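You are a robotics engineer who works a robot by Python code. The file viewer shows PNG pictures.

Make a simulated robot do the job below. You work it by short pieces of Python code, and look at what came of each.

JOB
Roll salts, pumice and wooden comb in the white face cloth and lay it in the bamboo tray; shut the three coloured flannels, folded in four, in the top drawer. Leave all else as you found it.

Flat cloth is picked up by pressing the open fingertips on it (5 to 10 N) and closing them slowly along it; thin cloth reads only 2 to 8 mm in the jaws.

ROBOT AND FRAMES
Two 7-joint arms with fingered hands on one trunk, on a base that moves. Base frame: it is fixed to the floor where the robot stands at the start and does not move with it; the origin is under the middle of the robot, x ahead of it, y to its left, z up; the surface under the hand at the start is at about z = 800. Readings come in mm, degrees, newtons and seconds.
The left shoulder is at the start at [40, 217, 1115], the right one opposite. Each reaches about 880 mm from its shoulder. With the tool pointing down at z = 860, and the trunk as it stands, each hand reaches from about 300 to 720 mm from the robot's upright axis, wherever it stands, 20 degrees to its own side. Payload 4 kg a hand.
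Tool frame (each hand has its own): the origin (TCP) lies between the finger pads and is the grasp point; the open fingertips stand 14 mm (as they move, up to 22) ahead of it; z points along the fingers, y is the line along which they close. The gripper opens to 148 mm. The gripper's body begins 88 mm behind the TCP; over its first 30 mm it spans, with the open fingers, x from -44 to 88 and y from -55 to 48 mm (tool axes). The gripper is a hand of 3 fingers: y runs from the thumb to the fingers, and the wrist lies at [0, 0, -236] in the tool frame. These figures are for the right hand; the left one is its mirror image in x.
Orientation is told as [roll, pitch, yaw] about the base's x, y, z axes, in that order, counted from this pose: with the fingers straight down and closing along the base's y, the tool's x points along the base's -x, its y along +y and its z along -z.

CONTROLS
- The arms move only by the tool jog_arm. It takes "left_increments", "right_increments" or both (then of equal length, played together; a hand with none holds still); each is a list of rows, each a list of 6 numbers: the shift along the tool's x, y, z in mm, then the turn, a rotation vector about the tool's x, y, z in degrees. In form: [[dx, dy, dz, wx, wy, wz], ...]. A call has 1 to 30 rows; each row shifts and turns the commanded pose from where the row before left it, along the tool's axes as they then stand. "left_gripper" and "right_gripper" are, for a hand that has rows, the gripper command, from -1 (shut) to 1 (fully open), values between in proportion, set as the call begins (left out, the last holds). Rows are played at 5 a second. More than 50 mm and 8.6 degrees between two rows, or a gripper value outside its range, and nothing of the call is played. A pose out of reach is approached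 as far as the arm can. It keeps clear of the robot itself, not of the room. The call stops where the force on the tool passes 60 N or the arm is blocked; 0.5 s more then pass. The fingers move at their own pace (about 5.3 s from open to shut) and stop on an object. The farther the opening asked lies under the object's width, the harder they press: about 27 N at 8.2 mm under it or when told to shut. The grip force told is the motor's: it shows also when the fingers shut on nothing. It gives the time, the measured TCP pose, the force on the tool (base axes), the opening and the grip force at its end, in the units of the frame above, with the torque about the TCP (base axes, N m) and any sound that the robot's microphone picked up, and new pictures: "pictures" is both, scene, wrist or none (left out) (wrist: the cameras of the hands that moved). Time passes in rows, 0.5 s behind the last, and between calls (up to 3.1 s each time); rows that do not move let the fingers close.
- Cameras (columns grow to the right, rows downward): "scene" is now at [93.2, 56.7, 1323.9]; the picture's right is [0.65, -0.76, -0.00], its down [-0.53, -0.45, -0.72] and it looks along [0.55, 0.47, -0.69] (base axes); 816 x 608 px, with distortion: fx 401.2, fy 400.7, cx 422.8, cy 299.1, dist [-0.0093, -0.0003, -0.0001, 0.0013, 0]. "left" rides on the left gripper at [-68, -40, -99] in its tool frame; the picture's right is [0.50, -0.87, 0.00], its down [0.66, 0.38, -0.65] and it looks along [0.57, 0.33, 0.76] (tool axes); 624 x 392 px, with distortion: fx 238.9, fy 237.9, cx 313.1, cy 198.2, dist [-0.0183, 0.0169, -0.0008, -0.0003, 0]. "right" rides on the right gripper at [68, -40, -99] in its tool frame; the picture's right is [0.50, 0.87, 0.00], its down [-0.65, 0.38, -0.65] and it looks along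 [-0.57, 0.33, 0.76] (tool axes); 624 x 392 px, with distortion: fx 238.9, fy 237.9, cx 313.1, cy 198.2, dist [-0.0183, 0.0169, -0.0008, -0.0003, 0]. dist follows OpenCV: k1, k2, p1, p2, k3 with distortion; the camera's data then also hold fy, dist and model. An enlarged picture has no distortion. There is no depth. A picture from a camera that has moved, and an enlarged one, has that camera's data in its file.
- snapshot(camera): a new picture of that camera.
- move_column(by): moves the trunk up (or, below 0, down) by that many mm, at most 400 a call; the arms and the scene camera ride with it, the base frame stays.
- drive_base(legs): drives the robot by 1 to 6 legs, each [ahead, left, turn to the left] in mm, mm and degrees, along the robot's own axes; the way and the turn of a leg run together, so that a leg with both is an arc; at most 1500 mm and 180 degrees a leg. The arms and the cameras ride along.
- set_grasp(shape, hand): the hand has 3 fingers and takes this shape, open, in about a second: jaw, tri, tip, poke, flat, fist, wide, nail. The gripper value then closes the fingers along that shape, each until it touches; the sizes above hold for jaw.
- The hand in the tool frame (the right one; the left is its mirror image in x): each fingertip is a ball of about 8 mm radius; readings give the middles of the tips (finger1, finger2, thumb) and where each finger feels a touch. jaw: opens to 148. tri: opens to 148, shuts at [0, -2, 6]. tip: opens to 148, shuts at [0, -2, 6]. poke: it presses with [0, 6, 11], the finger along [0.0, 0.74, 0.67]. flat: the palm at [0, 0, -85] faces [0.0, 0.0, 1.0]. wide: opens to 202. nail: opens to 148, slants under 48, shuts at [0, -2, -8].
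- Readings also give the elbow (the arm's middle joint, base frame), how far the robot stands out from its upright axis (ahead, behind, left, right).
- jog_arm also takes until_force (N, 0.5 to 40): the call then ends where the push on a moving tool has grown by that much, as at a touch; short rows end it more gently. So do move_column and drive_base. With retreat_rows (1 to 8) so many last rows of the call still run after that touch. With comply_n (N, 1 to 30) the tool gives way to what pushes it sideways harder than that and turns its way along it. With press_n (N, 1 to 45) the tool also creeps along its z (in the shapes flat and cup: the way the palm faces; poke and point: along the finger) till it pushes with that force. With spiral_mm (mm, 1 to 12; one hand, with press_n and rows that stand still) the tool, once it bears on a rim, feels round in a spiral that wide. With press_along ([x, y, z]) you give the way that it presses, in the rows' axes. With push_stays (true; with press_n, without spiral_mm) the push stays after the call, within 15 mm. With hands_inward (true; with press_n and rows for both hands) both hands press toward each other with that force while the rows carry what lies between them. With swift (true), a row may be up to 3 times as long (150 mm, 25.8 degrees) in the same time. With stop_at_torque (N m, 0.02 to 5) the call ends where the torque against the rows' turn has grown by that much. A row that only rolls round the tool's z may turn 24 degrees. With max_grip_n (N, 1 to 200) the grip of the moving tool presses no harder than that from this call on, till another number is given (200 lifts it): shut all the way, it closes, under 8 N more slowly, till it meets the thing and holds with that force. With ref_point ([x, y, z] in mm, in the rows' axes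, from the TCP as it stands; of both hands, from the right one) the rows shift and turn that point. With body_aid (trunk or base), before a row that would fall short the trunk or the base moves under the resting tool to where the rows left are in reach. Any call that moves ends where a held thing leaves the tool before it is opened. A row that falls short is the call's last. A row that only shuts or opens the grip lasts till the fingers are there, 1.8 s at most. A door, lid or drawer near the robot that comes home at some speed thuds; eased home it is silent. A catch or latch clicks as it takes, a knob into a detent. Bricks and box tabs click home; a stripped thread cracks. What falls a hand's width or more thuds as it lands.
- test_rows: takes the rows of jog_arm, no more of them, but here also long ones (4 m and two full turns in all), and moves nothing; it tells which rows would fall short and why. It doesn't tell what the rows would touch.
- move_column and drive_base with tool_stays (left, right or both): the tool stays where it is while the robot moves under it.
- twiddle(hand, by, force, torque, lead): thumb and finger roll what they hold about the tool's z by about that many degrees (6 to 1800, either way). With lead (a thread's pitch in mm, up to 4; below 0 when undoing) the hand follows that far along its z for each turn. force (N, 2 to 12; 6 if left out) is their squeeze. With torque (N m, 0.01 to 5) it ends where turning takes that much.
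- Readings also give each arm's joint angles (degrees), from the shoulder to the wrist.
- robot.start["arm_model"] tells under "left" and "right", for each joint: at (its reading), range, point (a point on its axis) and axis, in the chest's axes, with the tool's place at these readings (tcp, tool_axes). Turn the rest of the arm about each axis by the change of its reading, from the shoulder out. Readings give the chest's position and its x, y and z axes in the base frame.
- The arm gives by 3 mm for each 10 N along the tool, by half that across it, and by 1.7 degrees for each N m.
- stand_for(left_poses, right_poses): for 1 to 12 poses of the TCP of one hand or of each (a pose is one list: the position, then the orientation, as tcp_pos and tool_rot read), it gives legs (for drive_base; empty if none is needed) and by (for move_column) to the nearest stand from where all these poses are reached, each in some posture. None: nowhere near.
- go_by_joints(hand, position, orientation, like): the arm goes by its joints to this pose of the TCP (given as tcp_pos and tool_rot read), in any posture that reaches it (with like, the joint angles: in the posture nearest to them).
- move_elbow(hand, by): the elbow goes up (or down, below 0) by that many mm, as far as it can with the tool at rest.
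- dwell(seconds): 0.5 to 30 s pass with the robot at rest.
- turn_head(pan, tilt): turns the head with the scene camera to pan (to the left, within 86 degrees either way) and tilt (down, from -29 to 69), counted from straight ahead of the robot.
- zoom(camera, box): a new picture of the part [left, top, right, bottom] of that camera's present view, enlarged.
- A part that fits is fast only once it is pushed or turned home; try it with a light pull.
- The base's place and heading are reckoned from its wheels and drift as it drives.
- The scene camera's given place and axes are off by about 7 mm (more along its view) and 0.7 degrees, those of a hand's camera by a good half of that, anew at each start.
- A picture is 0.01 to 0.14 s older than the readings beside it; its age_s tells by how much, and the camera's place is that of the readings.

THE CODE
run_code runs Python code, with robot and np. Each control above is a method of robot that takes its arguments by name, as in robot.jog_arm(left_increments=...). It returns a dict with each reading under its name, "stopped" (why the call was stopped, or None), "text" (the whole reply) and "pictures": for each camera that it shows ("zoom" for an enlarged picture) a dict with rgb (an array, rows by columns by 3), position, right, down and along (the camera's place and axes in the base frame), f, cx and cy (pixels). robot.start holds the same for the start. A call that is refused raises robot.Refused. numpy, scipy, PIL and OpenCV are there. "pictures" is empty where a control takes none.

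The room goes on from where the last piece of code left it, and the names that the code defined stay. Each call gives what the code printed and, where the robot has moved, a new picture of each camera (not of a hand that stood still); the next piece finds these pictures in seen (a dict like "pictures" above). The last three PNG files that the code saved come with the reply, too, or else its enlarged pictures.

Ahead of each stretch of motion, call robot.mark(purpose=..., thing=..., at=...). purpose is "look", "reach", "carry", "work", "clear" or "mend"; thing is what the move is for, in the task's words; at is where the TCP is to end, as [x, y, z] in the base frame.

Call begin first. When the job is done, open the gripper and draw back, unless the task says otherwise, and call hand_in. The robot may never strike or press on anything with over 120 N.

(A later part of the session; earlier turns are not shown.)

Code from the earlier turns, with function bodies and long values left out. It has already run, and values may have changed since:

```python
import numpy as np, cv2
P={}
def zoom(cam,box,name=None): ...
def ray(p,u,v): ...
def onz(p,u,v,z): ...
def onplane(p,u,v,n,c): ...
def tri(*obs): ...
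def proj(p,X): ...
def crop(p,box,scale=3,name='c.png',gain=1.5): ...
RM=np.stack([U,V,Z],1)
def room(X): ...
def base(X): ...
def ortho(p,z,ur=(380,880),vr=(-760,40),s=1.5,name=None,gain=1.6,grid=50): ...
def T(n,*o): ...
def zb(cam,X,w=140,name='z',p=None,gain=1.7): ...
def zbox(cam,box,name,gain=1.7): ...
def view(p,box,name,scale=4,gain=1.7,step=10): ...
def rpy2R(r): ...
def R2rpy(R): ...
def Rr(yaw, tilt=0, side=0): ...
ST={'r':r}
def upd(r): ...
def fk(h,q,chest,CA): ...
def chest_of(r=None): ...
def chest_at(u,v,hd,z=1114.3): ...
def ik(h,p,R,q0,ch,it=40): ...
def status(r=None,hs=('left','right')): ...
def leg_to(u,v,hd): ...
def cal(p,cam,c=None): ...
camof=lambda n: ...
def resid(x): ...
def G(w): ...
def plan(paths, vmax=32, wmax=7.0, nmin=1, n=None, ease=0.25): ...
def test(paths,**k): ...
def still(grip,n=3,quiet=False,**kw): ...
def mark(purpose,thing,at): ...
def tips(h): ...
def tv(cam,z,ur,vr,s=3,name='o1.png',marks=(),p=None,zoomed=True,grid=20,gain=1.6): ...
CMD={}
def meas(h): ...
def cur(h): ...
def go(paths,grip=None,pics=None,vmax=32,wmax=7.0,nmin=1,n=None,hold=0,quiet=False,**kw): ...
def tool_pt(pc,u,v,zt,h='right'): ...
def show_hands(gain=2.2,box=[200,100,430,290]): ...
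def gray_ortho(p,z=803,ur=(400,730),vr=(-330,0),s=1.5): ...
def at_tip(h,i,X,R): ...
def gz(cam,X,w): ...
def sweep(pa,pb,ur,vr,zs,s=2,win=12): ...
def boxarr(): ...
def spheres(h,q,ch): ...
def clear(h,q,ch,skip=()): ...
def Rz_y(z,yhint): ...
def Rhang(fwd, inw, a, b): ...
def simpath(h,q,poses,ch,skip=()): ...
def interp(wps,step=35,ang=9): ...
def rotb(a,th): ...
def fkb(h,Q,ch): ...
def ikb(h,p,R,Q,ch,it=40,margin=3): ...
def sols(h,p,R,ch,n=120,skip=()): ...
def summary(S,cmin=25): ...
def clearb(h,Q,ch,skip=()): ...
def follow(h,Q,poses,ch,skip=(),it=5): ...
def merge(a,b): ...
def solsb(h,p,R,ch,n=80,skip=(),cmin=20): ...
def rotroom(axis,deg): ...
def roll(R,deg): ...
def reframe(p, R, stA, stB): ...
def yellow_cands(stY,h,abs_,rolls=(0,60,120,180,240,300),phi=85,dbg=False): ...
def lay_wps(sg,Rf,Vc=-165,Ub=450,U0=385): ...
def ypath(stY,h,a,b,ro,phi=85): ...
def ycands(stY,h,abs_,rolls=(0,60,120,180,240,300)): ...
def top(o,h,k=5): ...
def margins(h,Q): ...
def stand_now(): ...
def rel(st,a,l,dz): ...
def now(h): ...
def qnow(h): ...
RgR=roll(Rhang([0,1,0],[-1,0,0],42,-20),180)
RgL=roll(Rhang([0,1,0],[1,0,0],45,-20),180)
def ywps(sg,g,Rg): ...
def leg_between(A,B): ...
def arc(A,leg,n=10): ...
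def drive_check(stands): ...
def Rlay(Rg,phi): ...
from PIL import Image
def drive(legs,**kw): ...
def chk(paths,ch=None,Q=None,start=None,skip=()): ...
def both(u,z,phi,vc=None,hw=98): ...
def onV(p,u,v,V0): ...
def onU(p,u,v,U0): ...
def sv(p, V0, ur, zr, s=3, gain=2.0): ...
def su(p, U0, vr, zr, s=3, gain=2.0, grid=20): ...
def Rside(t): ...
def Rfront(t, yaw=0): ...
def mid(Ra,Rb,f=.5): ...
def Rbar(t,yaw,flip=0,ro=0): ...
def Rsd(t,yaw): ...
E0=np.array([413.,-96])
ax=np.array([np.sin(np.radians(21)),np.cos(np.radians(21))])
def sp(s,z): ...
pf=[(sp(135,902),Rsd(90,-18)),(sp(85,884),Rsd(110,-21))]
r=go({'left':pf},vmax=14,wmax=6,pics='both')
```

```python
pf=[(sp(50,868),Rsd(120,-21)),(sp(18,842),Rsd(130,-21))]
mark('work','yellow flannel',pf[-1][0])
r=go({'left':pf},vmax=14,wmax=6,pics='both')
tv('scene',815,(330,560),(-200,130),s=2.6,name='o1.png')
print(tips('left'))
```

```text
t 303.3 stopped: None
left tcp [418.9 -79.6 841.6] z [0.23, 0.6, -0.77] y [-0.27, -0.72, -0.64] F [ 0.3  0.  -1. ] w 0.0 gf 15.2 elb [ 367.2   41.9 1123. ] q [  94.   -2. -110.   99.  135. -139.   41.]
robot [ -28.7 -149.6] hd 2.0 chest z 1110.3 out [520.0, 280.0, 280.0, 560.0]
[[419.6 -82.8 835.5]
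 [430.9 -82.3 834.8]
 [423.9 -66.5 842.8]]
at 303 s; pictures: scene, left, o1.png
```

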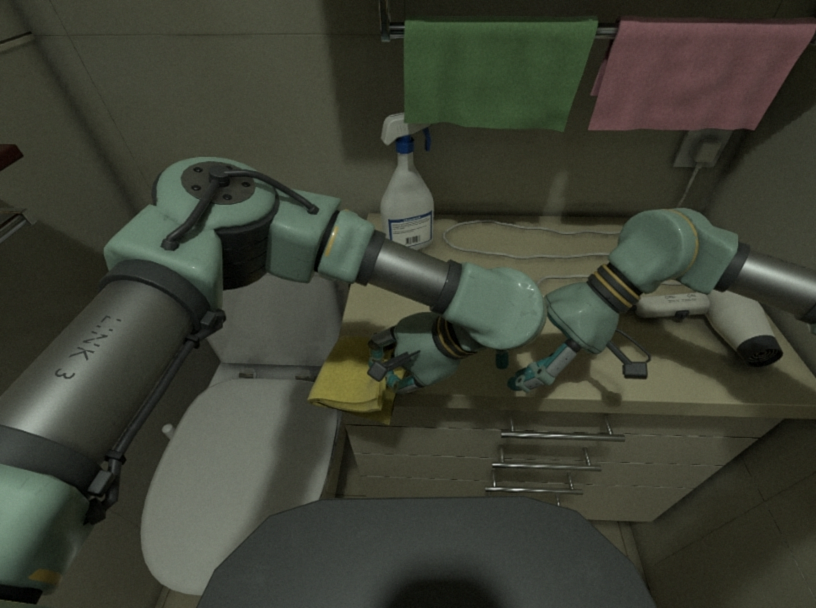

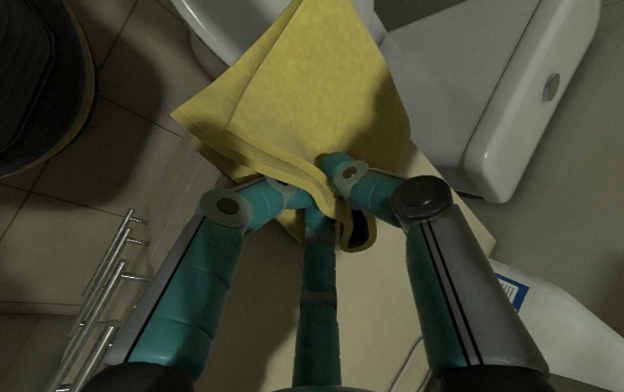

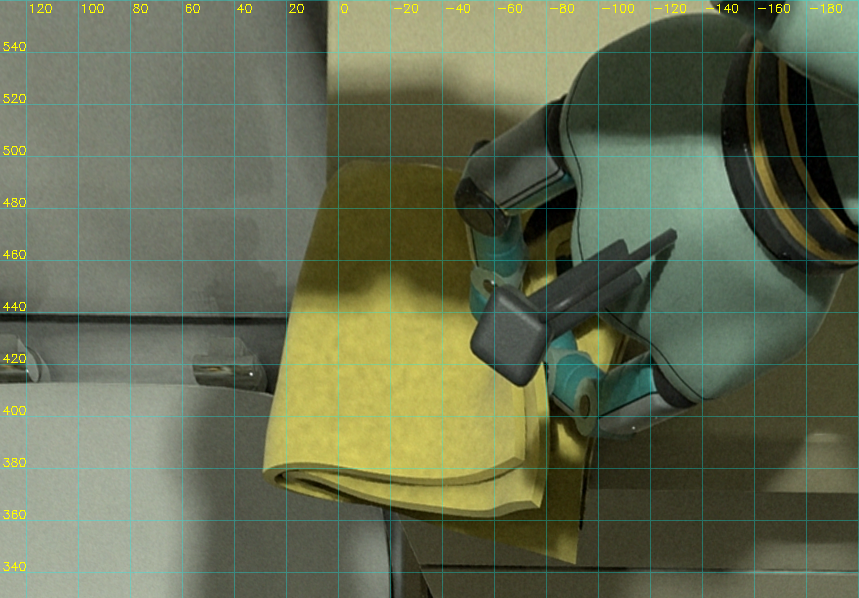

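```python
mark('clear','yellow flannel',sp(-12,885))
r=still({'left':30},n=5,quiet=True)
r=go({'left':[(sp(-8,852),Rsd(128,-21)),(sp(-5,900),Rsd(112,-15)),([415,-20,935],Rsd(80,0))]},vmax=20,wmax=7,pics='both')
tv('scene',815,(330,560),(-200,130),s=2.6,name='o1.png')
```

```text
t 307.9 stopped: None
left tcp [415.3 -19.3 935.4] z [0.0, -0.17, -0.99] y [-0.01, -0.99, 0.17] F [-0.6 -0.2 -0.1] w 31.3 gf 0.1 elb [ 309.7  268.7 1089. ] q [  84.   35.  -70.  112.  135. -120.   26.]
robot [ -28.7 -149.6] hd 2.0 chest z 1110.6 out [520.0, 280.0, 480.0, 560.0]
at 308 s; pictures: scene, left, o1.png
```

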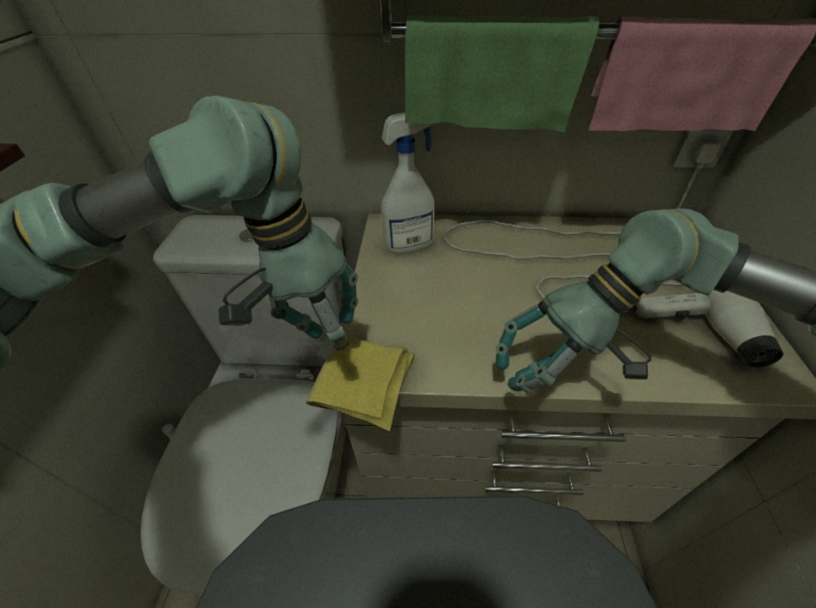

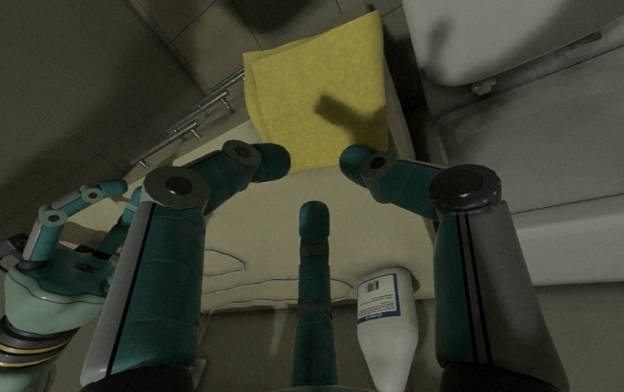

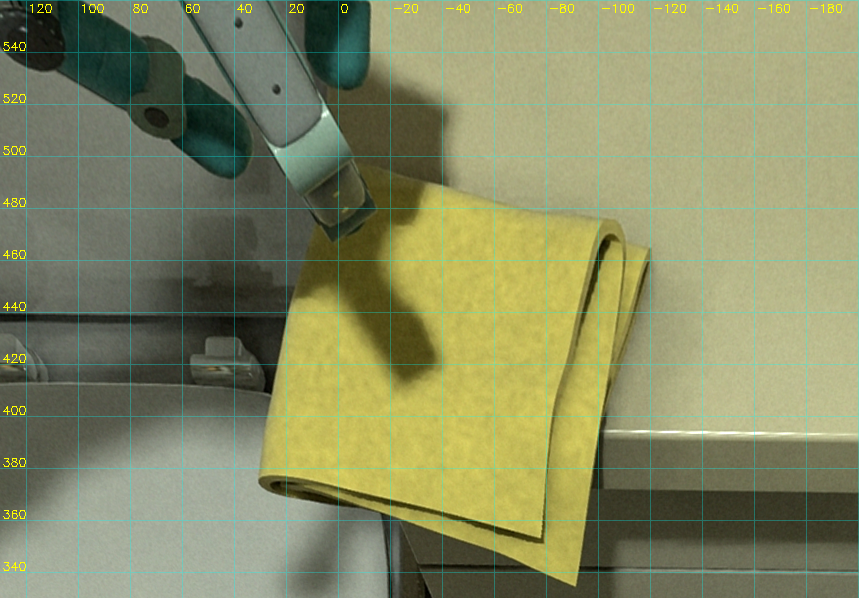

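```python
P['s_b']=ps=cal(seen['scene'],'scene')
print(room(Rlay(RgL,0).T),room(Rlay(RgR,0).T))
def Rpin(h,a,b,phi=0,ro=180):
    inw=[0,-1,0] if h=='left' else [0,1,0]
    return rotroom([0,1,0],phi)@roll(Rhang([1,0,0],inw,a,b),ro)
print(room(Rpin('left',43,-10).T),room(Rpin('left',43,-10,80).T),room(Rlay(RgL,80).T))
GP={'left':np.array([687,-128,1099.]),'right':np.array([681,-320,1091.])}
def seqG(h,a,b,vc=-85):
    g=GP[h];s=1 if h=='left' else -1
    return [(g,Rpin(h,a,b)),(g+[-130,20,20],Rpin(h,a,b,25)),([480,vc+s*98-40,1060],Rpin(h,a,b,65)),([400,vc+s*98,1010],Rpin(h,a,b,75)),([560,vc+s*98,900],Rpin(h,a,b,70)),([440,vc+s*98,834],Rpin(h,a,b,90))]
for (u0,v0,zc) in[(-50,-150,1115),(-50,-150,1250),(-50,-200,1180)]:
  ch=chest_at(u0,v0,0,zc)
  for h in('left','right'):
    for a,b in[(43,-10)]:
      w=seqG(h,a,b);Q=solsb(h,*w[0],ch,150,skip=('rail',),cmin=10)
      if not len(Q): print(u0,v0,zc,h,'none');continue
      Q2,d=follow(h,Q,interp(w),ch,('rail',),it=4)
      ok=np.where((d['err']<4)&(d['cl']>10))[0]
      print(u0,v0,zc,h,a,b,len(Q),len(ok))
      for i in ok[np.argsort(-d['lim'][ok])][:3]:print('    ',Q[i].round(),Q2[i].round(),round(d['lim'][i]),round(d['cl'][i]),round(d['tot'][i]))
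```

```text
[[ 0.  -0.3  0.9]
 [-0.7 -0.7 -0.2]
 [ 0.7 -0.7 -0.2]] [[ 0.  -0.3 -0.9]
 [-0.7  0.7 -0.3]
 [ 0.7  0.6 -0.2]]
[[ 0.  -0.2  1. ]
 [-0.7 -0.7 -0.1]
 [ 0.7 -0.7 -0.1]] [[ 1.  -0.2  0.2]
 [-0.2 -0.7  0.6]
 [ 0.  -0.7 -0.7]] [[ 0.9 -0.3  0.2]
 [-0.4 -0.7  0.7]
 [-0.1 -0.7 -0.7]]
-50 -150 1115 left 43 -10 74 18
     [ 57.   3. -12.  83.  67. -69. -98.] [  43.   34.  -28.   90.  132. -122.  -21.] 23 20 169
     [ 57.   3. -11.  83.  67. -70. -98.] [  43.   34.  -28.   90.  132. -122.  -21.] 23 20 169
     [  56.   -1.   -6.   83.   65.  -74. -101.] [  41.   31.  -23.   90.  133. -128.  -17.] 22 32 173
-50 -150 1115 right 43 -10 83 40
     [  74.   44.  -62.   81.  108.  -27. -115.] [ 80.  36. -95.  93. 133. -59. -42.] 28 18 152
     [  71.   42.  -55.   81.  104.  -32. -112.] [ 75.  36. -87.  93. 130. -65. -38.] 28 22 151
     [  69.   42.  -52.   81.  103.  -34. -111.] [ 73.  36. -85.  93. 129. -67. -36.] 28 24 150
-50 -150 1250 left 43 -10 65 19
     [  44.    4.  -13.   78.   69.  -54. -118.] [  32.   26.  -23.   76.  116. -116.  -42.] 29 38 178
     [  43.   -0.   -7.   78.   68.  -59. -120.] [  31.   23.  -16.   76.  115. -124.  -40.] 24 57 183
     [ 70.  29. -78.  78.  31.  -9. -52.] [ 67.  43. -98.  76. 145. -62. -74.] 19 26 165
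-50 -150 1250 right 43 -10 91 45
     [  87.   43. -112.   76.   59.   22.  -75.] [  70.   30. -103.   79.  136.  -49.  -63.] 28 14 158
     [  57.   40.  -55.   76.  120.  -23. -143.] [  70.   30. -103.   79.  136.  -49.  -63.] 28 14 201
     [  88.   42. -113.   76.   59.   23.  -76.] [  70.   30. -103.   79.  136.  -49.  -62.] 28 14 158
-50 -200 1180 left 43 -10 69 25
     [  60.   28.  -46.   82. -120.   34.   65.] [  51.   48.  -57.   81. -100.   93.   73.] 32 11 129
     [  60.   28.  -45.   82. -121.   35.   64.] [  51.   48.  -57.   81. -101.   93.   73.] 32 12 128
     [  59.   27.  -43.   82. -121.   36.   63.] [  50.   47.  -55.   81. -102.   94.   73.] 31 13 128
-50 -200 1180 right 43 -10 78 31
     [  58.   33.  -43.   83.   88.  -35. -108.] [ 57.  26. -69.  86. 115. -75. -32.] 28 15 161
     [  55.   30.  -37.   83.   86.  -40. -108.] [ 55.  25. -65.  86. 114. -79. -30.] 28 25 163
     [  49.   20.  -17.   83.   83.  -57. -110.] [ 47.  20. -49.  86. 110. -94. -25.] 28 57 171
at 308 s; pictures: none, as the robot has not moved
```

```python
ch=chest_at(-70,-125,0,1250)
def ride(h,ch):
    t,R,_,_=fkb(h,np.atleast_2d(qnow(h)),ch);return room(t[0]),R[0]
print(ride('right',ch)[0],ride('left',ch)[0])
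q0=np.atleast_2d(qnow('right'))
for t,yaw in[(35,0),(35,15),(40,25)]:
  for ro in(0,180,-60,-120):
    Rh=Rbar(t,yaw,ro=ro);g=np.array([390,-345,700.]);pre=g-60*room(Rh[:,2])
    Q=solsb('right',pre,Rh,ch,100,skip=('counter',))
    Q2,d=follow('right',Q,interp([(pre,Rh),(g,Rh),(g-[235,0,0],Rh)],50),ch,('counter',),it=4)
    ok=np.where((d['err']<4)&(d['cl']>20))[0]
    dist=np.abs(Q-q0).max(1)
    for i in ok[np.argsort(dist[ok])][:2]:print(t,yaw,ro,Q[i].round(),Q2[i].round(),round(d['lim'][i]),round(d['cl'][i]),round(dist[i]))
print('left')
for yaw in(0,25,45):
  g=np.array([386,-32,806.]);Rg_=Rsd(25,yaw)
  w=[ride('left',ch),([350,20,900],Rsd(50,yaw)),(g-45*room(Rg_[:,2])*[1,1,0],Rg_),(g,Rg_),([340,-40,850],Rsd(35,yaw)),([300,-150,800],Rsd(45,yaw)),([310,-200,690],Rsd(52,yaw))]
  print(yaw);chk({'left':w[1:]},ch=ch,start={'left':w[0]},skip=('counter',))
```

```text
[ 354.2 -254.3 1009.7] [ 377.3  -11.9 1079.7]
35 15 180 [  40.   52. -111.  109.  -22.  -65.  -48.] [  15.   51. -112.  111.  -36.  -86.  -38.] 33 39 144
35 15 180 [  41.   52. -112.  109.  -22.  -65.  -47.] [  16.   51. -113.  111.  -36.  -87.  -37.] 33 39 145
35 15 -60 [-14.  35. -26. 109.   2. -34. -14.] [-45.  23. -12. 111. -25. -11. -18.] 21 39 113
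35 15 -60 [-10.  40. -34. 109.  -7. -35.   2.] [-44.  26. -16. 111. -43. -14.   4.] 22 39 115
35 15 -120 [  9.  51. -66. 109. -21. -47. -20.] [-19.  50. -63. 111. -53. -55.  -2.] 33 39 126
35 15 -120 [  9.  52. -66. 109. -21. -47. -20.] [-19.  50. -63. 111. -53. -55.  -2.] 33 39 126
40 25 180 [ -15.   29.  -11.  108. -158.   44.  -16.] [ -44.   26.   -9.  114. -156.   19.  -17.] 6 55 112
40 25 180 [ -16.   24.   -6.  108. -156.   48.  -25.] [ -45.   22.   -6.  114. -148.   22.  -29.] 9 55 121
40 25 -60 [ -15.   12.    7.  108. -155.   60.   74.] [ -45.    9.    7.  114. -134.   36.   61.] 9 47 89
40 25 -60 [ -16.   17.    2.  108. -155.   54.   83.] [ -45.   16.    1.  114. -138.   28.   73.] 9 55 90
40 25 -120 [ -16.   19.    0.  108. -155.   53.   25.] [ -45.   17.   -1.  114. -140.   27.   17.] 9 55 90
40 25 -120 [ 29.  58. -88. 108. -18. -39. -12.] [ -1.  58. -85. 114. -45. -55.   4.] 30 37 118
left
0
left [350  20 900] {'err': 0, 'cl': 1, 'lim': 27, 'jump': 10, 'tot': 55} [ 32.  46. -41. 110. 111. -89. -21.] elb [ 133.  342. 1038.]
left [386.   9. 806.] {'err': 0, 'cl': 50, 'lim': 34, 'jump': 15, 'tot': 46} [ 23.  32. -30.  73. 130. -87. -66.] elb [119. 273. 968.]
left [386. -32. 806.] {'err': 0, 'cl': 111, 'lim': 36, 'jump': 2, 'tot': 5} [ 23.  29. -32.  76. 125. -83. -64.] elb [122. 255. 959.]
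left [340 -40 850] {'err': 0, 'cl': 90, 'lim': 43, 'jump': 14, 'tot': 26} [ 21.  38. -37. 101. 111. -76. -41.] elb [103. 302. 981.]
left [ 300 -150  800] {'err': 0, 'cl': 101, 'lim': 38, 'jump': 7, 'tot': 28} [ 22.  25. -49. 106.  83. -77. -20.] elb [116. 225. 942.]
left [ 310 -200  690] {'err': 0, 'cl': 56, 'lim': 35, 'jump': 7, 'tot': 23} [ 21.  12. -52.  82.  71. -71. -31.] elb [117. 142. 918.]
25
left [350  20 900] {'err': 0, 'cl': -11, 'lim': 19, 'jump': 10, 'tot': 58} [ 26.  51. -42. 124.  85. -74.   7.] elb [ 101.  363. 1041.]
left [369.   5. 806.] {'err': 0, 'cl': 66, 'lim': 27, 'jump': 27, 'tot': 66} [  8.  41. -34.  97. 109. -43. -59.] elb [ 35. 319. 970.]
left [386. -32. 806.] {'err': 0, 'cl': 113, 'lim': 47, 'jump': 4, 'tot': 7} [ 12.  37. -38.  96. 102. -41. -53.] elb [ 58. 297. 960.]
left [340 -40 850] {'err': 0, 'cl': 90, 'lim': 27, 'jump': 22, 'tot': 42} [ 15.  45. -45. 117.  74. -47. -11.] elb [ 64. 335. 993.]
left [ 300 -150  800] {'err': 0, 'cl': 80, 'lim': 25, 'jump': 8, 'tot': 25} [ 14.  26. -52. 117.  52. -69.  12.] elb [ 73. 229. 926.]
left [ 310 -200  690] {'err': 0, 'cl': 48, 'lim': 33, 'jump': 7, 'tot': 25} [ 15.  13. -56.  92.  44. -61.   3.] elb [ 80. 152. 906.]
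45
left [350  20 900] {'err': 0, 'cl': -14, 'lim': 11, 'jump': 12, 'tot': 72} [ 26.  51. -49. 133.  63. -76.  42.] elb [  99.  363. 1039.]
left [357.  -3. 806.] {'err': 0, 'cl': 75, 'lim': 16, 'jump': 20, 'tot': 58} [  4.  45. -45. 111.  31. -18.  12.] elb [ 10. 334. 978.]
left [386. -32. 806.] {'err': 0, 'cl': 104, 'lim': 35, 'jump': 3, 'tot': 5} [  9.  40. -47. 107.  32. -21.  12.] elb [ 37. 308. 962.]
left [340 -40 850] {'err': 0, 'cl': 98, 'lim': 18, 'jump': 16, 'tot': 32} [  7.  40. -43. 126.  37. -53.  27.] elb [ 27. 312. 963.]
left [ 300 -150  800] {'err': 0, 'cl': 23, 'lim': 18, 'jump': 7, 'tot': 24} [  6.  20. -51. 121.  30. -77.  35.] elb [ 28. 192. 903.]
left [ 310 -200  690] {'err': 0, 'cl': 4, 'lim': 29, 'jump': 7, 'tot': 26} [  9.  10. -56.  95.  22. -65.  31.] elb [ 45. 129. 894.]
at 308 s; pictures: none, as the robot has not moved
```

```python
pl=cal(seen['left'],'left');p_,R_=meas('left')
def intool(pic,u,v,x0,p_,R_):
    o,d=ray(pic,u,v);o=R_.T@(o-p_);d=R_.T@d;return o+d*(x0-o[0])/d[0]
print(ST['r']['left_fingertips'],intool(pl,375,163,-9,p_,R_),intool(pl,465,182,-11,p_,R_))
def fingerpts(w):
    r=w/2+8;pts=[]
    for ang in(-90,30,150):
        e=np.array([np.cos(np.radians(ang)),np.sin(np.radians(ang)),0])
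        for rr,zz,rad in[(r,6,8),(r+13,-15,10),(r+27,-55,12)]:pts.append([*(e*rr+[0,0,zz]),rad])
    return np.array(pts)
def boxd(X,lo,hi): return np.linalg.norm(np.maximum(0,np.maximum(np.array(lo)-X,X-np.array(hi))),axis=-1)
for t,yaw,ro in[(35,15,-120),(30,15,-120),(25,15,-120),(30,15,0),(30,15,120)]:
    Rh=Rbar(t,yaw,ro=ro);g=np.array([390,-345,700.]);F=fingerpts(48)
    X=g+room(F[:,:3]@Rh.T);cam=g+room(Rh@[68,-40,-103])
    print(t,yaw,ro,'cam',cam.round(),'counter',(boxd(X,[399,-735,762],[875,7,800])-F[:,3]).min().round(),(boxd(cam,[399,-735,762],[875,7,800])-26).round(),'front',(428-X[:,0]-F[:,3]).min().round(),X[::3].round())
```

```text
[[-19.5, 11.1, 6.2], [19.9, 11.8, 6.4], [-0.6, -23.0, 5.8]] [ -9.  -32.9 -15.3] [-11.  -54.6 -44.9]
35 15 -120 cam [ 304. -439.  727.] counter 12.0 75.0 front 9.0 [[ 411. -368.  709.]
 [ 377. -348.  670.]
 [ 397. -315.  710.]]
30 15 -120 cam [ 302. -439.  717.] counter 17.0 80.0 front 10.0 [[ 410. -369.  711.]
 [ 379. -348.  669.]
 [ 396. -315.  711.]]
25 15 -120 cam [ 301. -440.  708.] counter 22.0 86.0 front 11.0 [[ 409. -369.  712.]
 [ 382. -347.  668.]
 [ 395. -315.  712.]]
30 15 0 cam [ 267. -307.  717.] counter 17.0 113.0 front 10.0 [[ 379. -348.  669.]
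 [ 396. -315.  711.]
 [ 410. -369.  711.]]
30 15 120 cam [ 342. -358.  820.] counter 17.0 34.0 front 10.0 [[ 396. -315.  711.]
 [ 410. -369.  711.]
 [ 379. -348.  669.]]
at 308 s; pictures: none, as the robot has not moved
```

```python
def jpath(h,qa,qb,ch,w=50,skip=(),n=25,show=True):
    Q=np.array(qa)+(np.array(qb)-np.array(qa))*np.linspace(0,1,n)[:,None]
    t,R,pts,ax=fkb(h,Q,ch);cl=clearb(h,Q,ch,skip);F=fingerpts(w)
    X=(t[:,None]+np.einsum('nij,kj->nki',R,F[:,:3]))@RM
    lo,hi,nm=boxarr();keep=[i for i,k in enumerate(nm) if k not in skip]
    cf=(boxd(X[:,:,None],lo[keep],hi[keep])-F[None,:,3,None]).min((1,2))
    if show: print('arm',cl.round().astype(int).tolist(),'\nfingers',cf.round().astype(int).tolist(),'\n',room(t)[::4].round().tolist())
    return cl.min(),cf.min()
Rh=Rbar(30,12,ro=-120);g=np.array([392,-345,698.]);pre=g-70*room(Rh[:,2])
Q=solsb('right',pre,Rh,ch,200,skip=('counter',))
Q2,d=follow('right',Q,interp([(pre,Rh),(g,Rh),(g-[235,0,0],Rh)],50),ch,('counter',),it=4)
ok=np.where((d['err']<4)&(d['cl']>20))[0]
dist=np.abs(Q-q0).max(1)
for i in ok[np.argsort(dist[ok])][:14]:print(Q[i].round(),Q2[i].round(),round(d['lim'][i]),round(d['cl'][i]),round(dist[i]),np.round(jpath('right',q0[0],Q[i],ch,show=False)))
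print(pre)
```

```text
[ -23.    6.    4.  107. -154.   33.   19.] [ -46.   15.   -7.  107. -134.   -1.   20.] 11 25 97 [15. -8.]
[ -23.   10.    1.  107. -158.   30.   28.] [ -46.   15.   -7.  107. -144.   -1.   30.] 7 35 97 [15. -8.]
[ -23.   11.    0.  107. -159.   30.   30.] [ -46.   15.   -7.  107. -146.   -1.   32.] 6 35 97 [16. -8.]
[ -23.   11.    0.  107. -159.   30.   30.] [ -46.   15.   -7.  107. -146.   -1.   32.] 5 35 97 [16. -8.]
[ -23.   11.    0.  107. -159.   30.   30.] [ -46.   15.   -7.  107. -146.   -1.   32.] 5 35 97 [16. -8.]
[ -23.   11.   -0.  107. -159.   30.   31.] [ -46.   15.   -7.  107. -147.   -1.   33.] 5 35 97 [17. -8.]
[ -1.  48. -57. 107. -33. -45. -18.] [-26.  45. -55. 107. -65. -52.   2.] 37 35 125 [34. -3.]
[ -8.  43. -45. 107. -31. -39. -30.] [-36.  37. -36. 107. -74. -36.  -6.] 30 35 126 [32. -7.]
[  2.  49. -61. 107. -33. -48. -15.] [-22.  47. -60. 107. -62. -57.   4.] 37 35 127 [35. -6.]
[  4.  49. -64. 107. -34. -50. -12.] [-19.  48. -65. 107. -60. -60.   6.] 37 35 129 [36. -8.]
[-10.  42. -42. 107. -30. -37. -34.] [-39.  34. -31. 107. -77. -31.  -9.] 27 35 129 [31. -7.]
[  9.  51. -72. 107. -33. -53.  -6.] [-14.  49. -73. 107. -56. -66.  10.] 37 35 133 [38. -8.]
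[-11.  41. -39. 107. -29. -36. -37.] [-42.  30. -24. 107. -81. -23. -12.] 24 35 133 [30. -4.]
[ 10.  51. -73. 107. -33. -54.  -6.] [-13.  49. -75. 107. -56. -67.  10.] 37 35 134 [38. -8.]
[ 332.7 -357.6  733. ]
at 308 s; pictures: none, as the robot has not moved
```

```python
pre=np.array([285,-362,775.])
Qp,e=ikb('right',base(pre),Rh,np.array([[9,51,-72,107,-33,-53,-6.]]),ch);print(Qp.round(),e)
print(jpath('right',q0[0],Qp[0],ch))
chk({'right':[(g-45*room(Rh[:,2]),Rh),(g,Rh),(g-[235,0,0],Rh)]},ch=ch,Q={'right':Qp},start={'right':(pre,Rh)},skip=('counter',))
mark('reach','top drawer',g)
r=upd(robot.move_column(by=140));CMD.clear()
legs=[leg_to(-70,-125,0)];print(legs)
r=drive(legs);status()
```

```text
[[  3.  57. -71. 120. -32. -61.  -7.]] [0.]
arm [61, 60, 59, 59, 58, 57, 56, 55, 54, 53, 52, 51, 50, 49, 49, 48, 47, 46, 45, 44, 43, 42, 42, 41, 40] 
fingers [181, 170, 160, 152, 144, 136, 130, 124, 118, 113, 107, 100, 94, 87, 79, 71, 62, 53, 45, 40, 41, 47, 60, 75, 93] 
 [[354.0, -254.0, 1010.0], [353.0, -211.0, 976.0], [358.0, -188.0, 951.0], [366.0, -194.0, 921.0], [365.0, -230.0, 878.0], [341.0, -289.0, 825.0], [285.0, -362.0, 775.0]]
(np.float64(39.86661501619801), np.float64(39.914400904829336))
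right [ 354. -353.  720.] {'err': 0, 'cl': 51, 'lim': 30, 'jump': 6, 'tot': 18} [ 12.  48. -72. 102. -33. -51.  -7.] elb [  34. -594.  994.]
right [ 392. -345.  698.] {'err': 0, 'cl': 88, 'lim': 46, 'jump': 5, 'tot': 9} [ 16.  43. -72.  93. -34. -46.  -6.] elb [  58. -570.  979.]
right [ 157. -345.  698.] {'err': 0, 'cl': 35, 'lim': 37, 'jump': 4, 'tot': 29} [-13.  49. -74. 107. -56. -66.  10.] elb [ -81. -598.  995.]
[[-40.900956896351126, 25.348807406819585, -2.02]]
t 312.2 stopped: None
left tcp [ 379.7  -11.2 1074.6] z [-0.0, -0.17, -0.99] y [-0.04, -0.98, 0.17] F [-0.8 -0.1 -0.1] w 31.3 gf 0.0 elb [ 283.   281.6 1228. ] q [  84.   35.  -70.  112.  135. -120.   26.]
right tcp [ 355.4 -253.8 1004.7] z [-0.21, 0.63, -0.75] y [-0.23, 0.71, 0.67] F [1.4 0.2 0.1] w 21.8 gf 0.1 elb [ 209.1 -609.2 1188. ] q [ 75.  52. -80. 107. -87.  79.  96.]
robot [ -73.3 -124.1] hd -0.1 chest z 1248.1 out [530.0, 280.0, 480.0, 560.0]
at 312 s; pictures: scene, right, left
```

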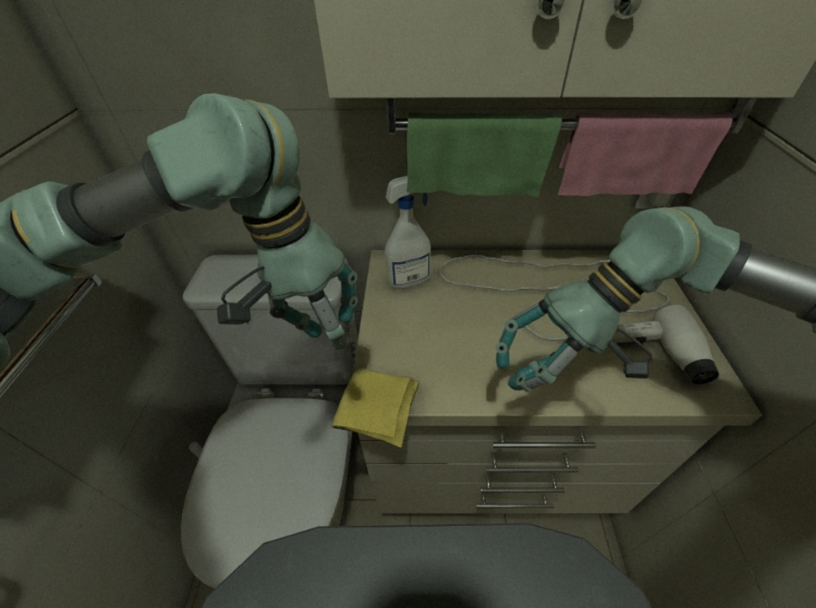

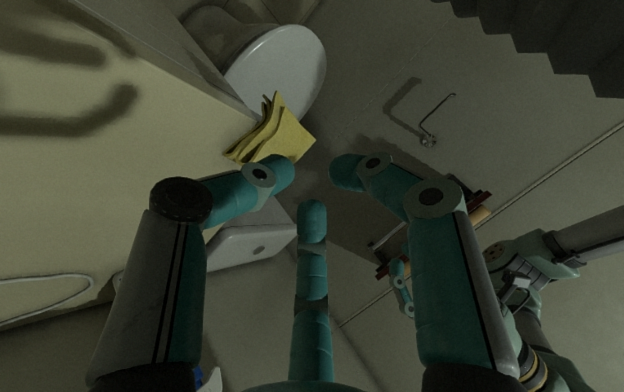

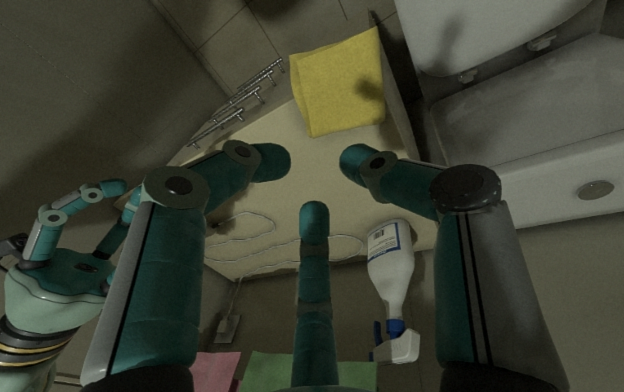

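```python
zs_=cal(zbox('scene',[315,360,445,457],'zs',1.8),'scene')
zl_=cal(zbox('left',[240,10,440,135],'zl',2.0),'left')
zr_=cal(zbox('right',[200,75,340,163],'zr',2.0),'right')
```

```text
at 312 s; pictures: zs.png, zl.png, zr.png
```

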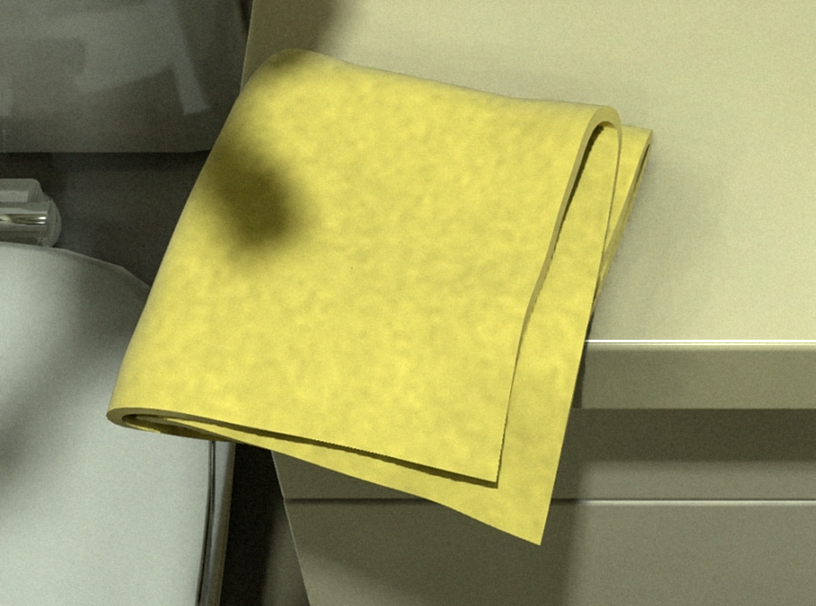

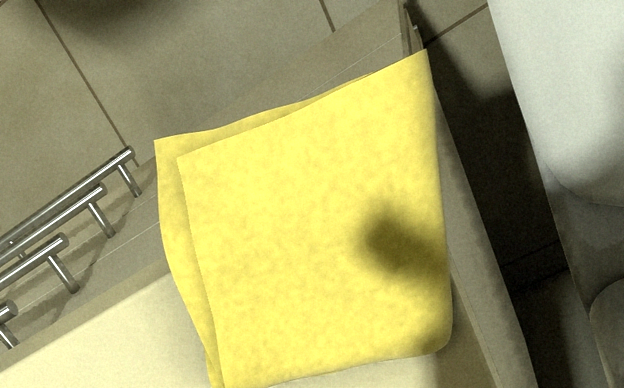

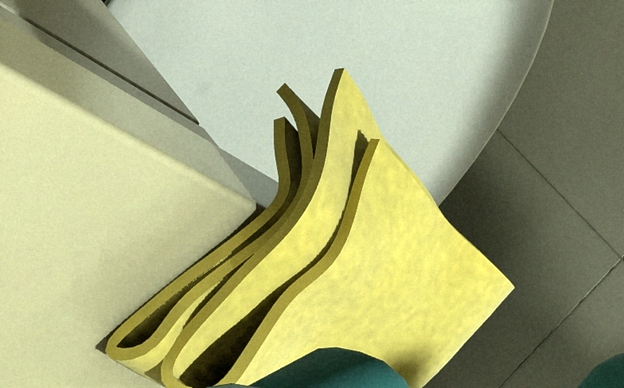

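```python
T('layer3 corner',(zs_,541,544),(zl_,154,140),(zr_,344,69))
T('layer4 corner',(zs_,497,480),(zl_,177,157),(zr_,379,140))
T('fold corner',(zs_,108,412),(zl_,426,49),(zr_,513,287))
for V0 in(-90,-100):print(onV(zr_,279,90,V0),onV(zr_,275,120,V0))
print(room(onz(zs_,700,344,800)),room(onz(zs_,250,20,800)),room(onz(zr_,254,204,800)))
Image.fromarray(sv(zr_,-95,(330,490),(750,860),s=5,gain=2)).save('o2.png')
for z in(790,800,810):print(room(onz(zs_,330,468,z)),room(onz(zs_,210,438,z)))
```

```text
layer3 corner [353.  -88.1 782.4] [1.3, 0.6, 1.2]
layer4 corner [361.9 -76.3 802.4] [0.9, 0.4, 1.0]
fold corner [378.   32.8 814.5] [1.9, 1.2, 0.9]
[375.1 -90.  767.6] [382.9 -90.  774.4]
[ 373.  -100.   777.9] [ 380.6 -100.   784.5]
[ 402.7 -133.1  800. ] [518.7   9.7 800. ] [ 404.3 -100.4  800. ]
[371.1 -27.8 790. ] [380.6   7.3 790. ]
[366.2 -29.3 800. ] [375.6   5.3 800. ]
[361.3 -30.7 810. ] [370.5   3.3 810. ]
at 312 s; pictures: o2.png
```

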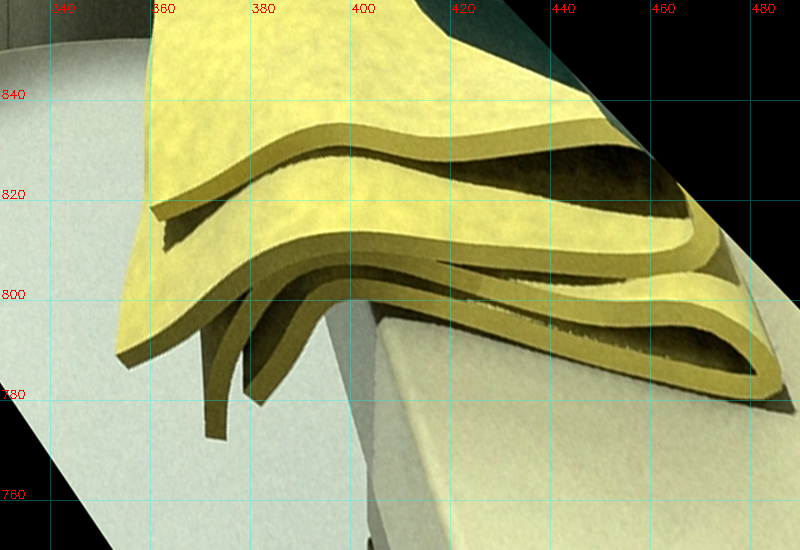

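```python
for yaw in(55,65,76):
  g=np.array([388,-38,819.]);Rg_=Rsd(25,yaw);d_=room(Rg_[:,2])*[1,1,0];d_/=np.linalg.norm(d_)
  w=[([345,-40,930],Rsd(55,yaw*.6)),(g-50*d_,Rg_),(g,Rg_),(g-30*d_+[0,0,45],Rsd(30,yaw)),([330,-110,850],Rsd(35,yaw/2)),([325,-200,800],Rsd(45,0)),([325,-200,690],Rsd(55,0))]
  print(yaw);chk({'left':w},skip=('counter',))
rows,poses=plan({'left':w[:3]},vmax=28,wmax=8)
print(len(rows['left']));print(robot.test_rows(left_increments=rows['left'])['text'][:600])
```

```text
55
left [345 -40 930] {'err': 0, 'cl': 16, 'lim': 12, 'jump': 13, 'tot': 57} [ 41.  43. -56. 132.  78. -90.  43.] elb [ 171.  322. 1045.]
left [347.  -9. 819.] {'err': 0, 'cl': 37, 'lim': 11, 'jump': 14, 'tot': 67} [ -6.  37. -36. 119.  14. -31.  29.] elb [-35. 299. 945.]
left [388. -38. 819.] {'err': 0, 'cl': 92, 'lim': 28, 'jump': 4, 'tot': 8} [  2.  32. -39. 113.  16. -34.  29.] elb [  6. 272. 931.]
left [363. -21. 864.] {'err': 0, 'cl': 93, 'lim': 17, 'jump': 9, 'tot': 18} [  3.  37. -38. 127.  26. -52.  36.] elb [  9. 301. 949.]
left [ 330 -110  850] {'err': 0, 'cl': 85, 'lim': 18, 'jump': 7, 'tot': 24} [ 24.  40. -61. 120.  49. -47.  16.] elb [105. 306. 982.]
left [ 325 -200  800] {'err': 0, 'cl': 75, 'lim': 28, 'jump': 9, 'tot': 31} [ 46.  25. -82.  98.  81. -49. -14.] elb [ 220.  221. 1013.]
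left [ 325 -200  690] {'err': 0, 'cl': 112, 'lim': 40, 'jump': 5, 'tot': 18} [ 42.  17. -86.  80.  76. -49. -19.] elb [210. 170. 982.]
65
left [345 -40 930] {'err': 0, 'cl': 16, 'lim': 10, 'jump': 12, 'tot': 61} [ 42.  42. -59. 134.  74. -92.  53.] elb [ 175.  320. 1046.]
left [343. -17. 819.] {'err': 0, 'cl': 39, 'lim': 9, 'jump': 17, 'tot': 83} [ -5.  34. -43. 121.  -9. -43.  57.] elb [-37. 281. 934.]
left [388. -38. 819.] {'err': 0, 'cl': 54, 'lim': 26, 'jump': 4, 'tot': 8} [  3.  30. -45. 115.  -4. -45.  55.] elb [  7. 260. 924.]
left [361. -25. 864.] {'err': 0, 'cl': 57, 'lim': 15, 'jump': 9, 'tot': 18} [  4.  35. -45. 129.  10. -63.  56.] elb [ 13. 284. 939.]
left [ 330 -110  850] {'err': 0, 'cl': 65, 'lim': 15, 'jump': 8, 'tot': 26} [ 27.  40. -67. 123.  36. -47.  32.] elb [114. 309. 990.]
left [ 325 -200  800] {'err': 0, 'cl': 62, 'lim': 26, 'jump': 14, 'tot': 43} [ 57.  25. -97.  98.  79. -36. -10.] elb [ 255.  222. 1057.]
left [ 325 -200  690] {'err': 0, 'cl': 127, 'lim': 39, 'jump': 5, 'tot': 18} [  51.   16. -102.   80.   77.  -36.  -14.] elb [ 246.  166. 1018.]
76
left [345 -40 930] {'err': 0, 'cl': 18, 'lim': 8, 'jump': 13, 'tot': 65} [ 44.  42. -62. 136.  70. -96.  64.] elb [ 182.  315. 1048.]
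left [339. -26. 819.] {'err': 0, 'cl': 2, 'lim': 7, 'jump': 18, 'tot': 90} [  2.  33. -57. 122. -20. -65.  83.] elb [ -4. 269. 929.]
left [388. -38. 819.] {'err': 0, 'cl': 23, 'lim': 25, 'jump': 3, 'tot': 7} [  8.  30. -57. 116. -15. -64.  81.] elb [ 35. 252. 925.]
left [359. -31. 864.] {'err': 0, 'cl': 26, 'lim': 14, 'jump': 8, 'tot': 16} [  8.  31. -54. 130.   1. -80.  76.] elb [ 32. 261. 929.]
left [ 330 -110  850] {'err': 0, 'cl': 33, 'lim': 14, 'jump': 7, 'tot': 29} [ 30.  40. -74. 125.  24. -51.  50.] elb [127. 308. 996.]
left [ 325 -200  800] {'err': 0, 'cl': 53, 'lim': 23, 'jump': 14, 'tot': 49} [  69.   22. -117.   98.   71.  -19.    1.] elb [ 293.  202. 1113.]
left [ 325 -200  690] {'err': 0, 'cl': 138, 'lim': 23, 'jump': 5, 'tot': 18} [  63.   11. -124.   80.   75.  -18.   -4.] elb [ 287.  139. 1070.]
17
every row is in reach
left fingertips at the last pose, as now bent (base frame): [[395.0, 38.0, 827.0], [395.0, 78.0, 828.0], [381.0, 58.0, 796.0]]
at 312 s; pictures: scene
```

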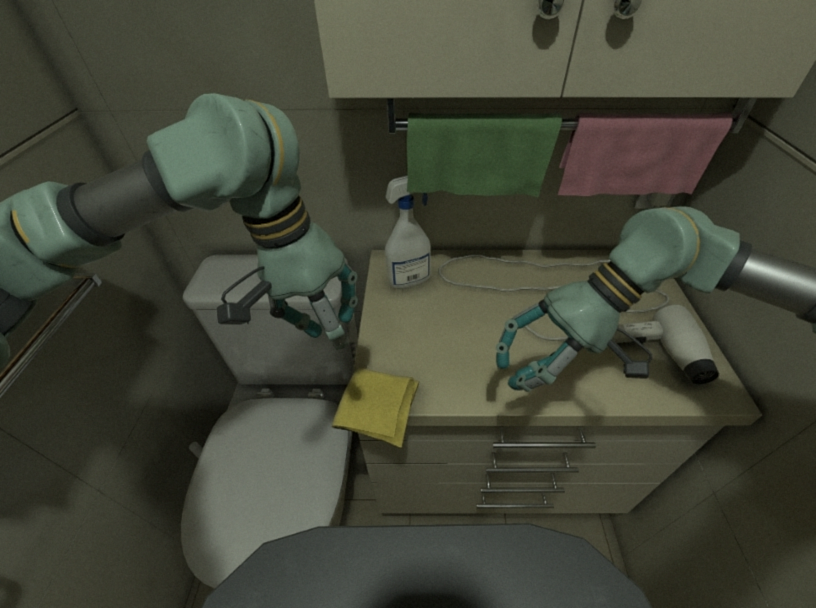

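```python
yaw=65;gY=np.array([391,-40,818.]);RY=Rsd(25,yaw);dY=room(RY[:,2])*[1,1,0];dY/=np.linalg.norm(dY)
mark('reach','yellow flannel',gY)
r=go({'left':[([350,-45,925],Rsd(55,yaw*.6)),(gY-48*dY+[0,0,3],RY)]},grip={'left':84},vmax=30,wmax=7.5,pics='both')
print(tips('left'))
pl=cal(r['pictures']['left'],'left')
zl_=cal(zbox('left',[200,90,440,240],'zl',2.0),'left')
Image.fromarray(su(pl,376,(-130,70),(750,860),s=4.5)).save('o2.png')
```

```text
t 315.8 stopped: None
left tcp [346.3 -19.1 821.5] z [0.82, -0.38, -0.42] y [0.38, -0.18, 0.91] F [-2.2  0.   0.6] w 84.1 gf 0.1 elb [-33.  283.5 935. ] q [ -4.  34. -44. 122.  -9. -44.  58.]
robot [ -73.4 -124.2] hd -0.1 chest z 1247.7 out [520.0, 280.0, 480.0, 560.0]
[[342.3 -64.4 840.8]
 [378.9  12.9 841.3]
 [332.7 -12.7 773.8]]
at 316 s; pictures: scene, left, zl.png, o2.png
```

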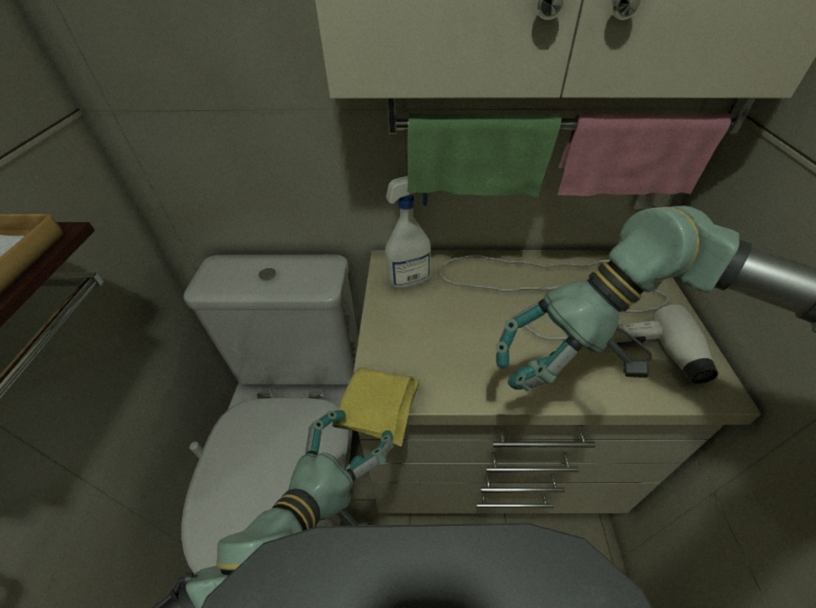

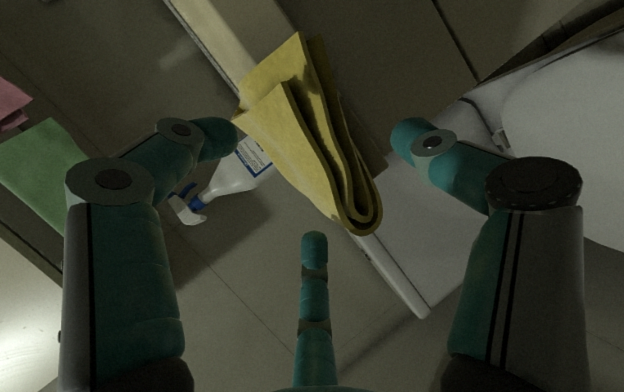

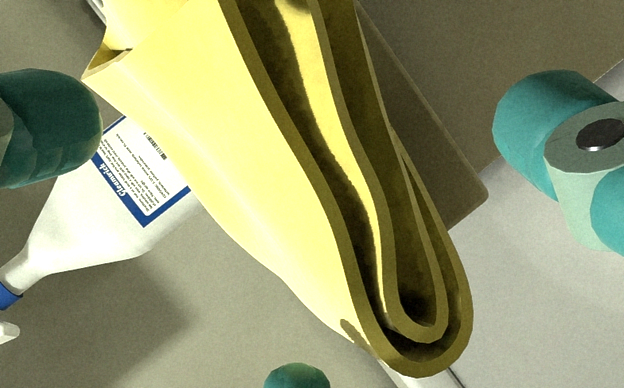

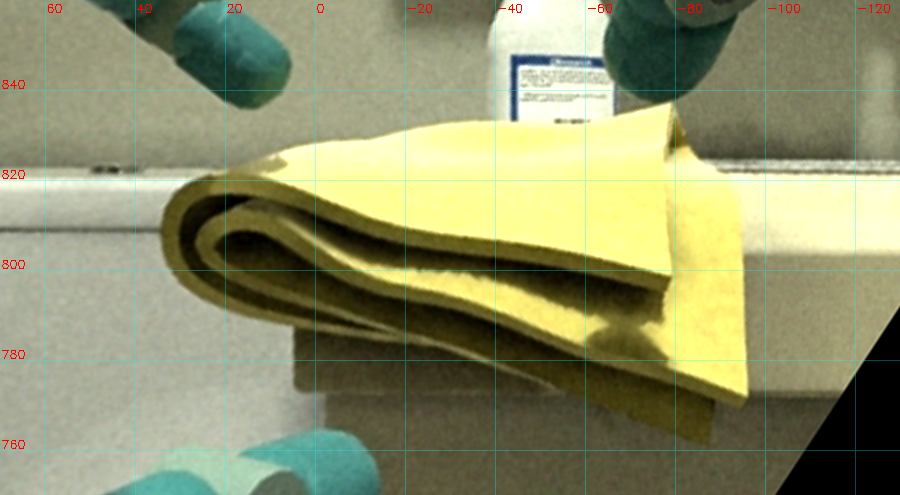

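```python
gin=gY+10*dY+[0,0,-2]
r=go({'left':[(gY-25*dY+[0,0,-2],RY),(gin,RY)]},grip={'left':96},vmax=14,pics='wrist')
print(tips('left'))
pl=cal(r['pictures']['left'],'left')
Image.fromarray(np.clip(pl['rgb']*2.,0,255).astype('uint8')).save('o2.png')
```

```text
t 317.8 stopped: None
left tcp [400.7 -44.3 815.6] z [0.82, -0.38, -0.43] y [0.39, -0.18, 0.9] F [-2.5  0.2 -0.5] w 94.6 gf 0.0 elb [ 18.4 254.2 923. ] q [  5.  30. -46. 114.  -3. -45.  55.]
robot [ -73.4 -124.2] hd -0.1 chest z 1247.7 out [520.0, 280.0, 450.0, 560.0]
[[395.  -95.9 838.8]
 [435.7  -8.3 839. ]
 [383.  -36.5 762.5]]
at 318 s; pictures: scene, left, o2.png
```

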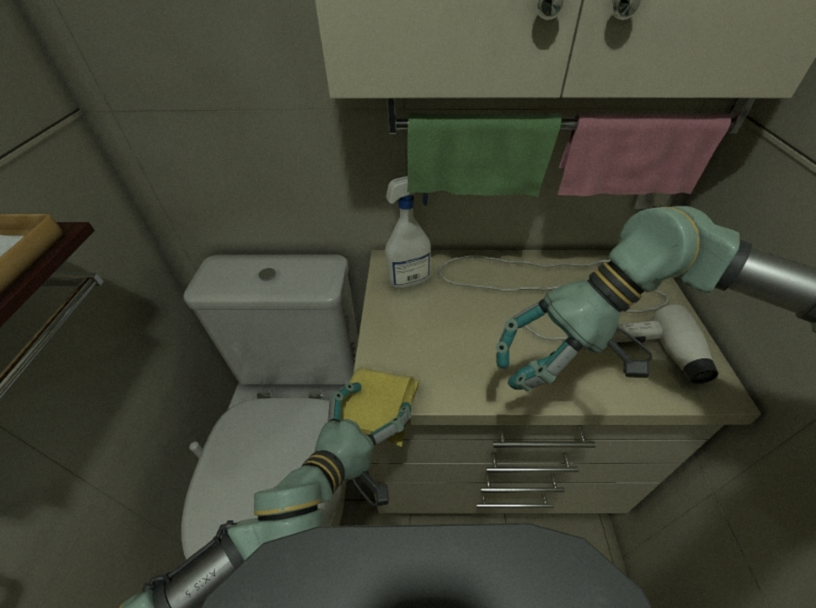

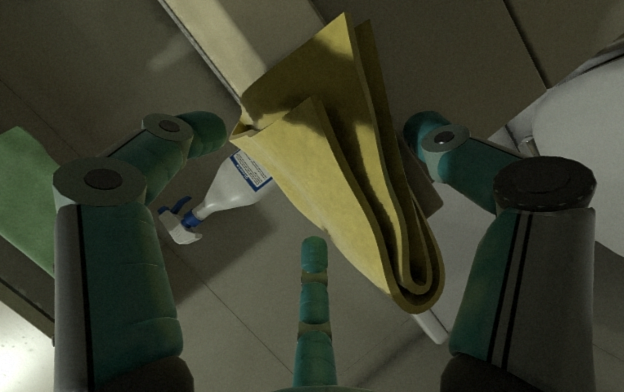

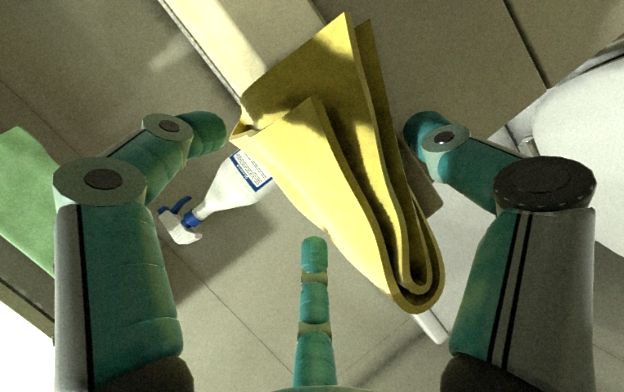

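```python
def close_with(h,delta,n0,n1,n2,w=0,**kw):
    p,R=cur(h);d=R.T@base(delta)/n1
    rows=[[0.]*6]*n0+[[*d.round(3).tolist(),0,0,0]]*n1+[[0.]*6]*n2
    r=upd(robot.jog_arm(**{h+'_increments':rows,h+'_gripper':G(w)},**kw));CMD.pop(h,None);status(r,[h]);return r
r=close_with('left',-7*dY+[0,0,4],7,7,3,pictures='wrist',max_grip_n=15)
print(tips('left'),r['left_fingertips'])
Image.fromarray(np.clip(r['pictures']['left']['rgb']*2.,0,255).astype('uint8')).save('o2.png')
```

```text
t 325.4 stopped: None
left tcp [394.7 -41.6 820.3] z [0.82, -0.38, -0.43] y [0.39, -0.18, 0.9] F [-2.8 -0.   0. ] w 3.7 gf 6.6 elb [ 12.8 256.6 923. ] q [  4.  30. -45. 115.  -3. -46.  55.]
robot [ -73.4 -124.1] hd -0.1 chest z 1247.7 out [520.0, 280.0, 460.0, 560.0]
[[398.1 -58.6 827.1]
 [408.5 -35.3 826.6]
 [398.9 -43.2 807.3]] [[-14.0, 10.5, 6.3], [11.5, 9.9, 6.2], [0.3, -9.8, 9.6]]
at 325 s; pictures: scene, left, o2.png
```

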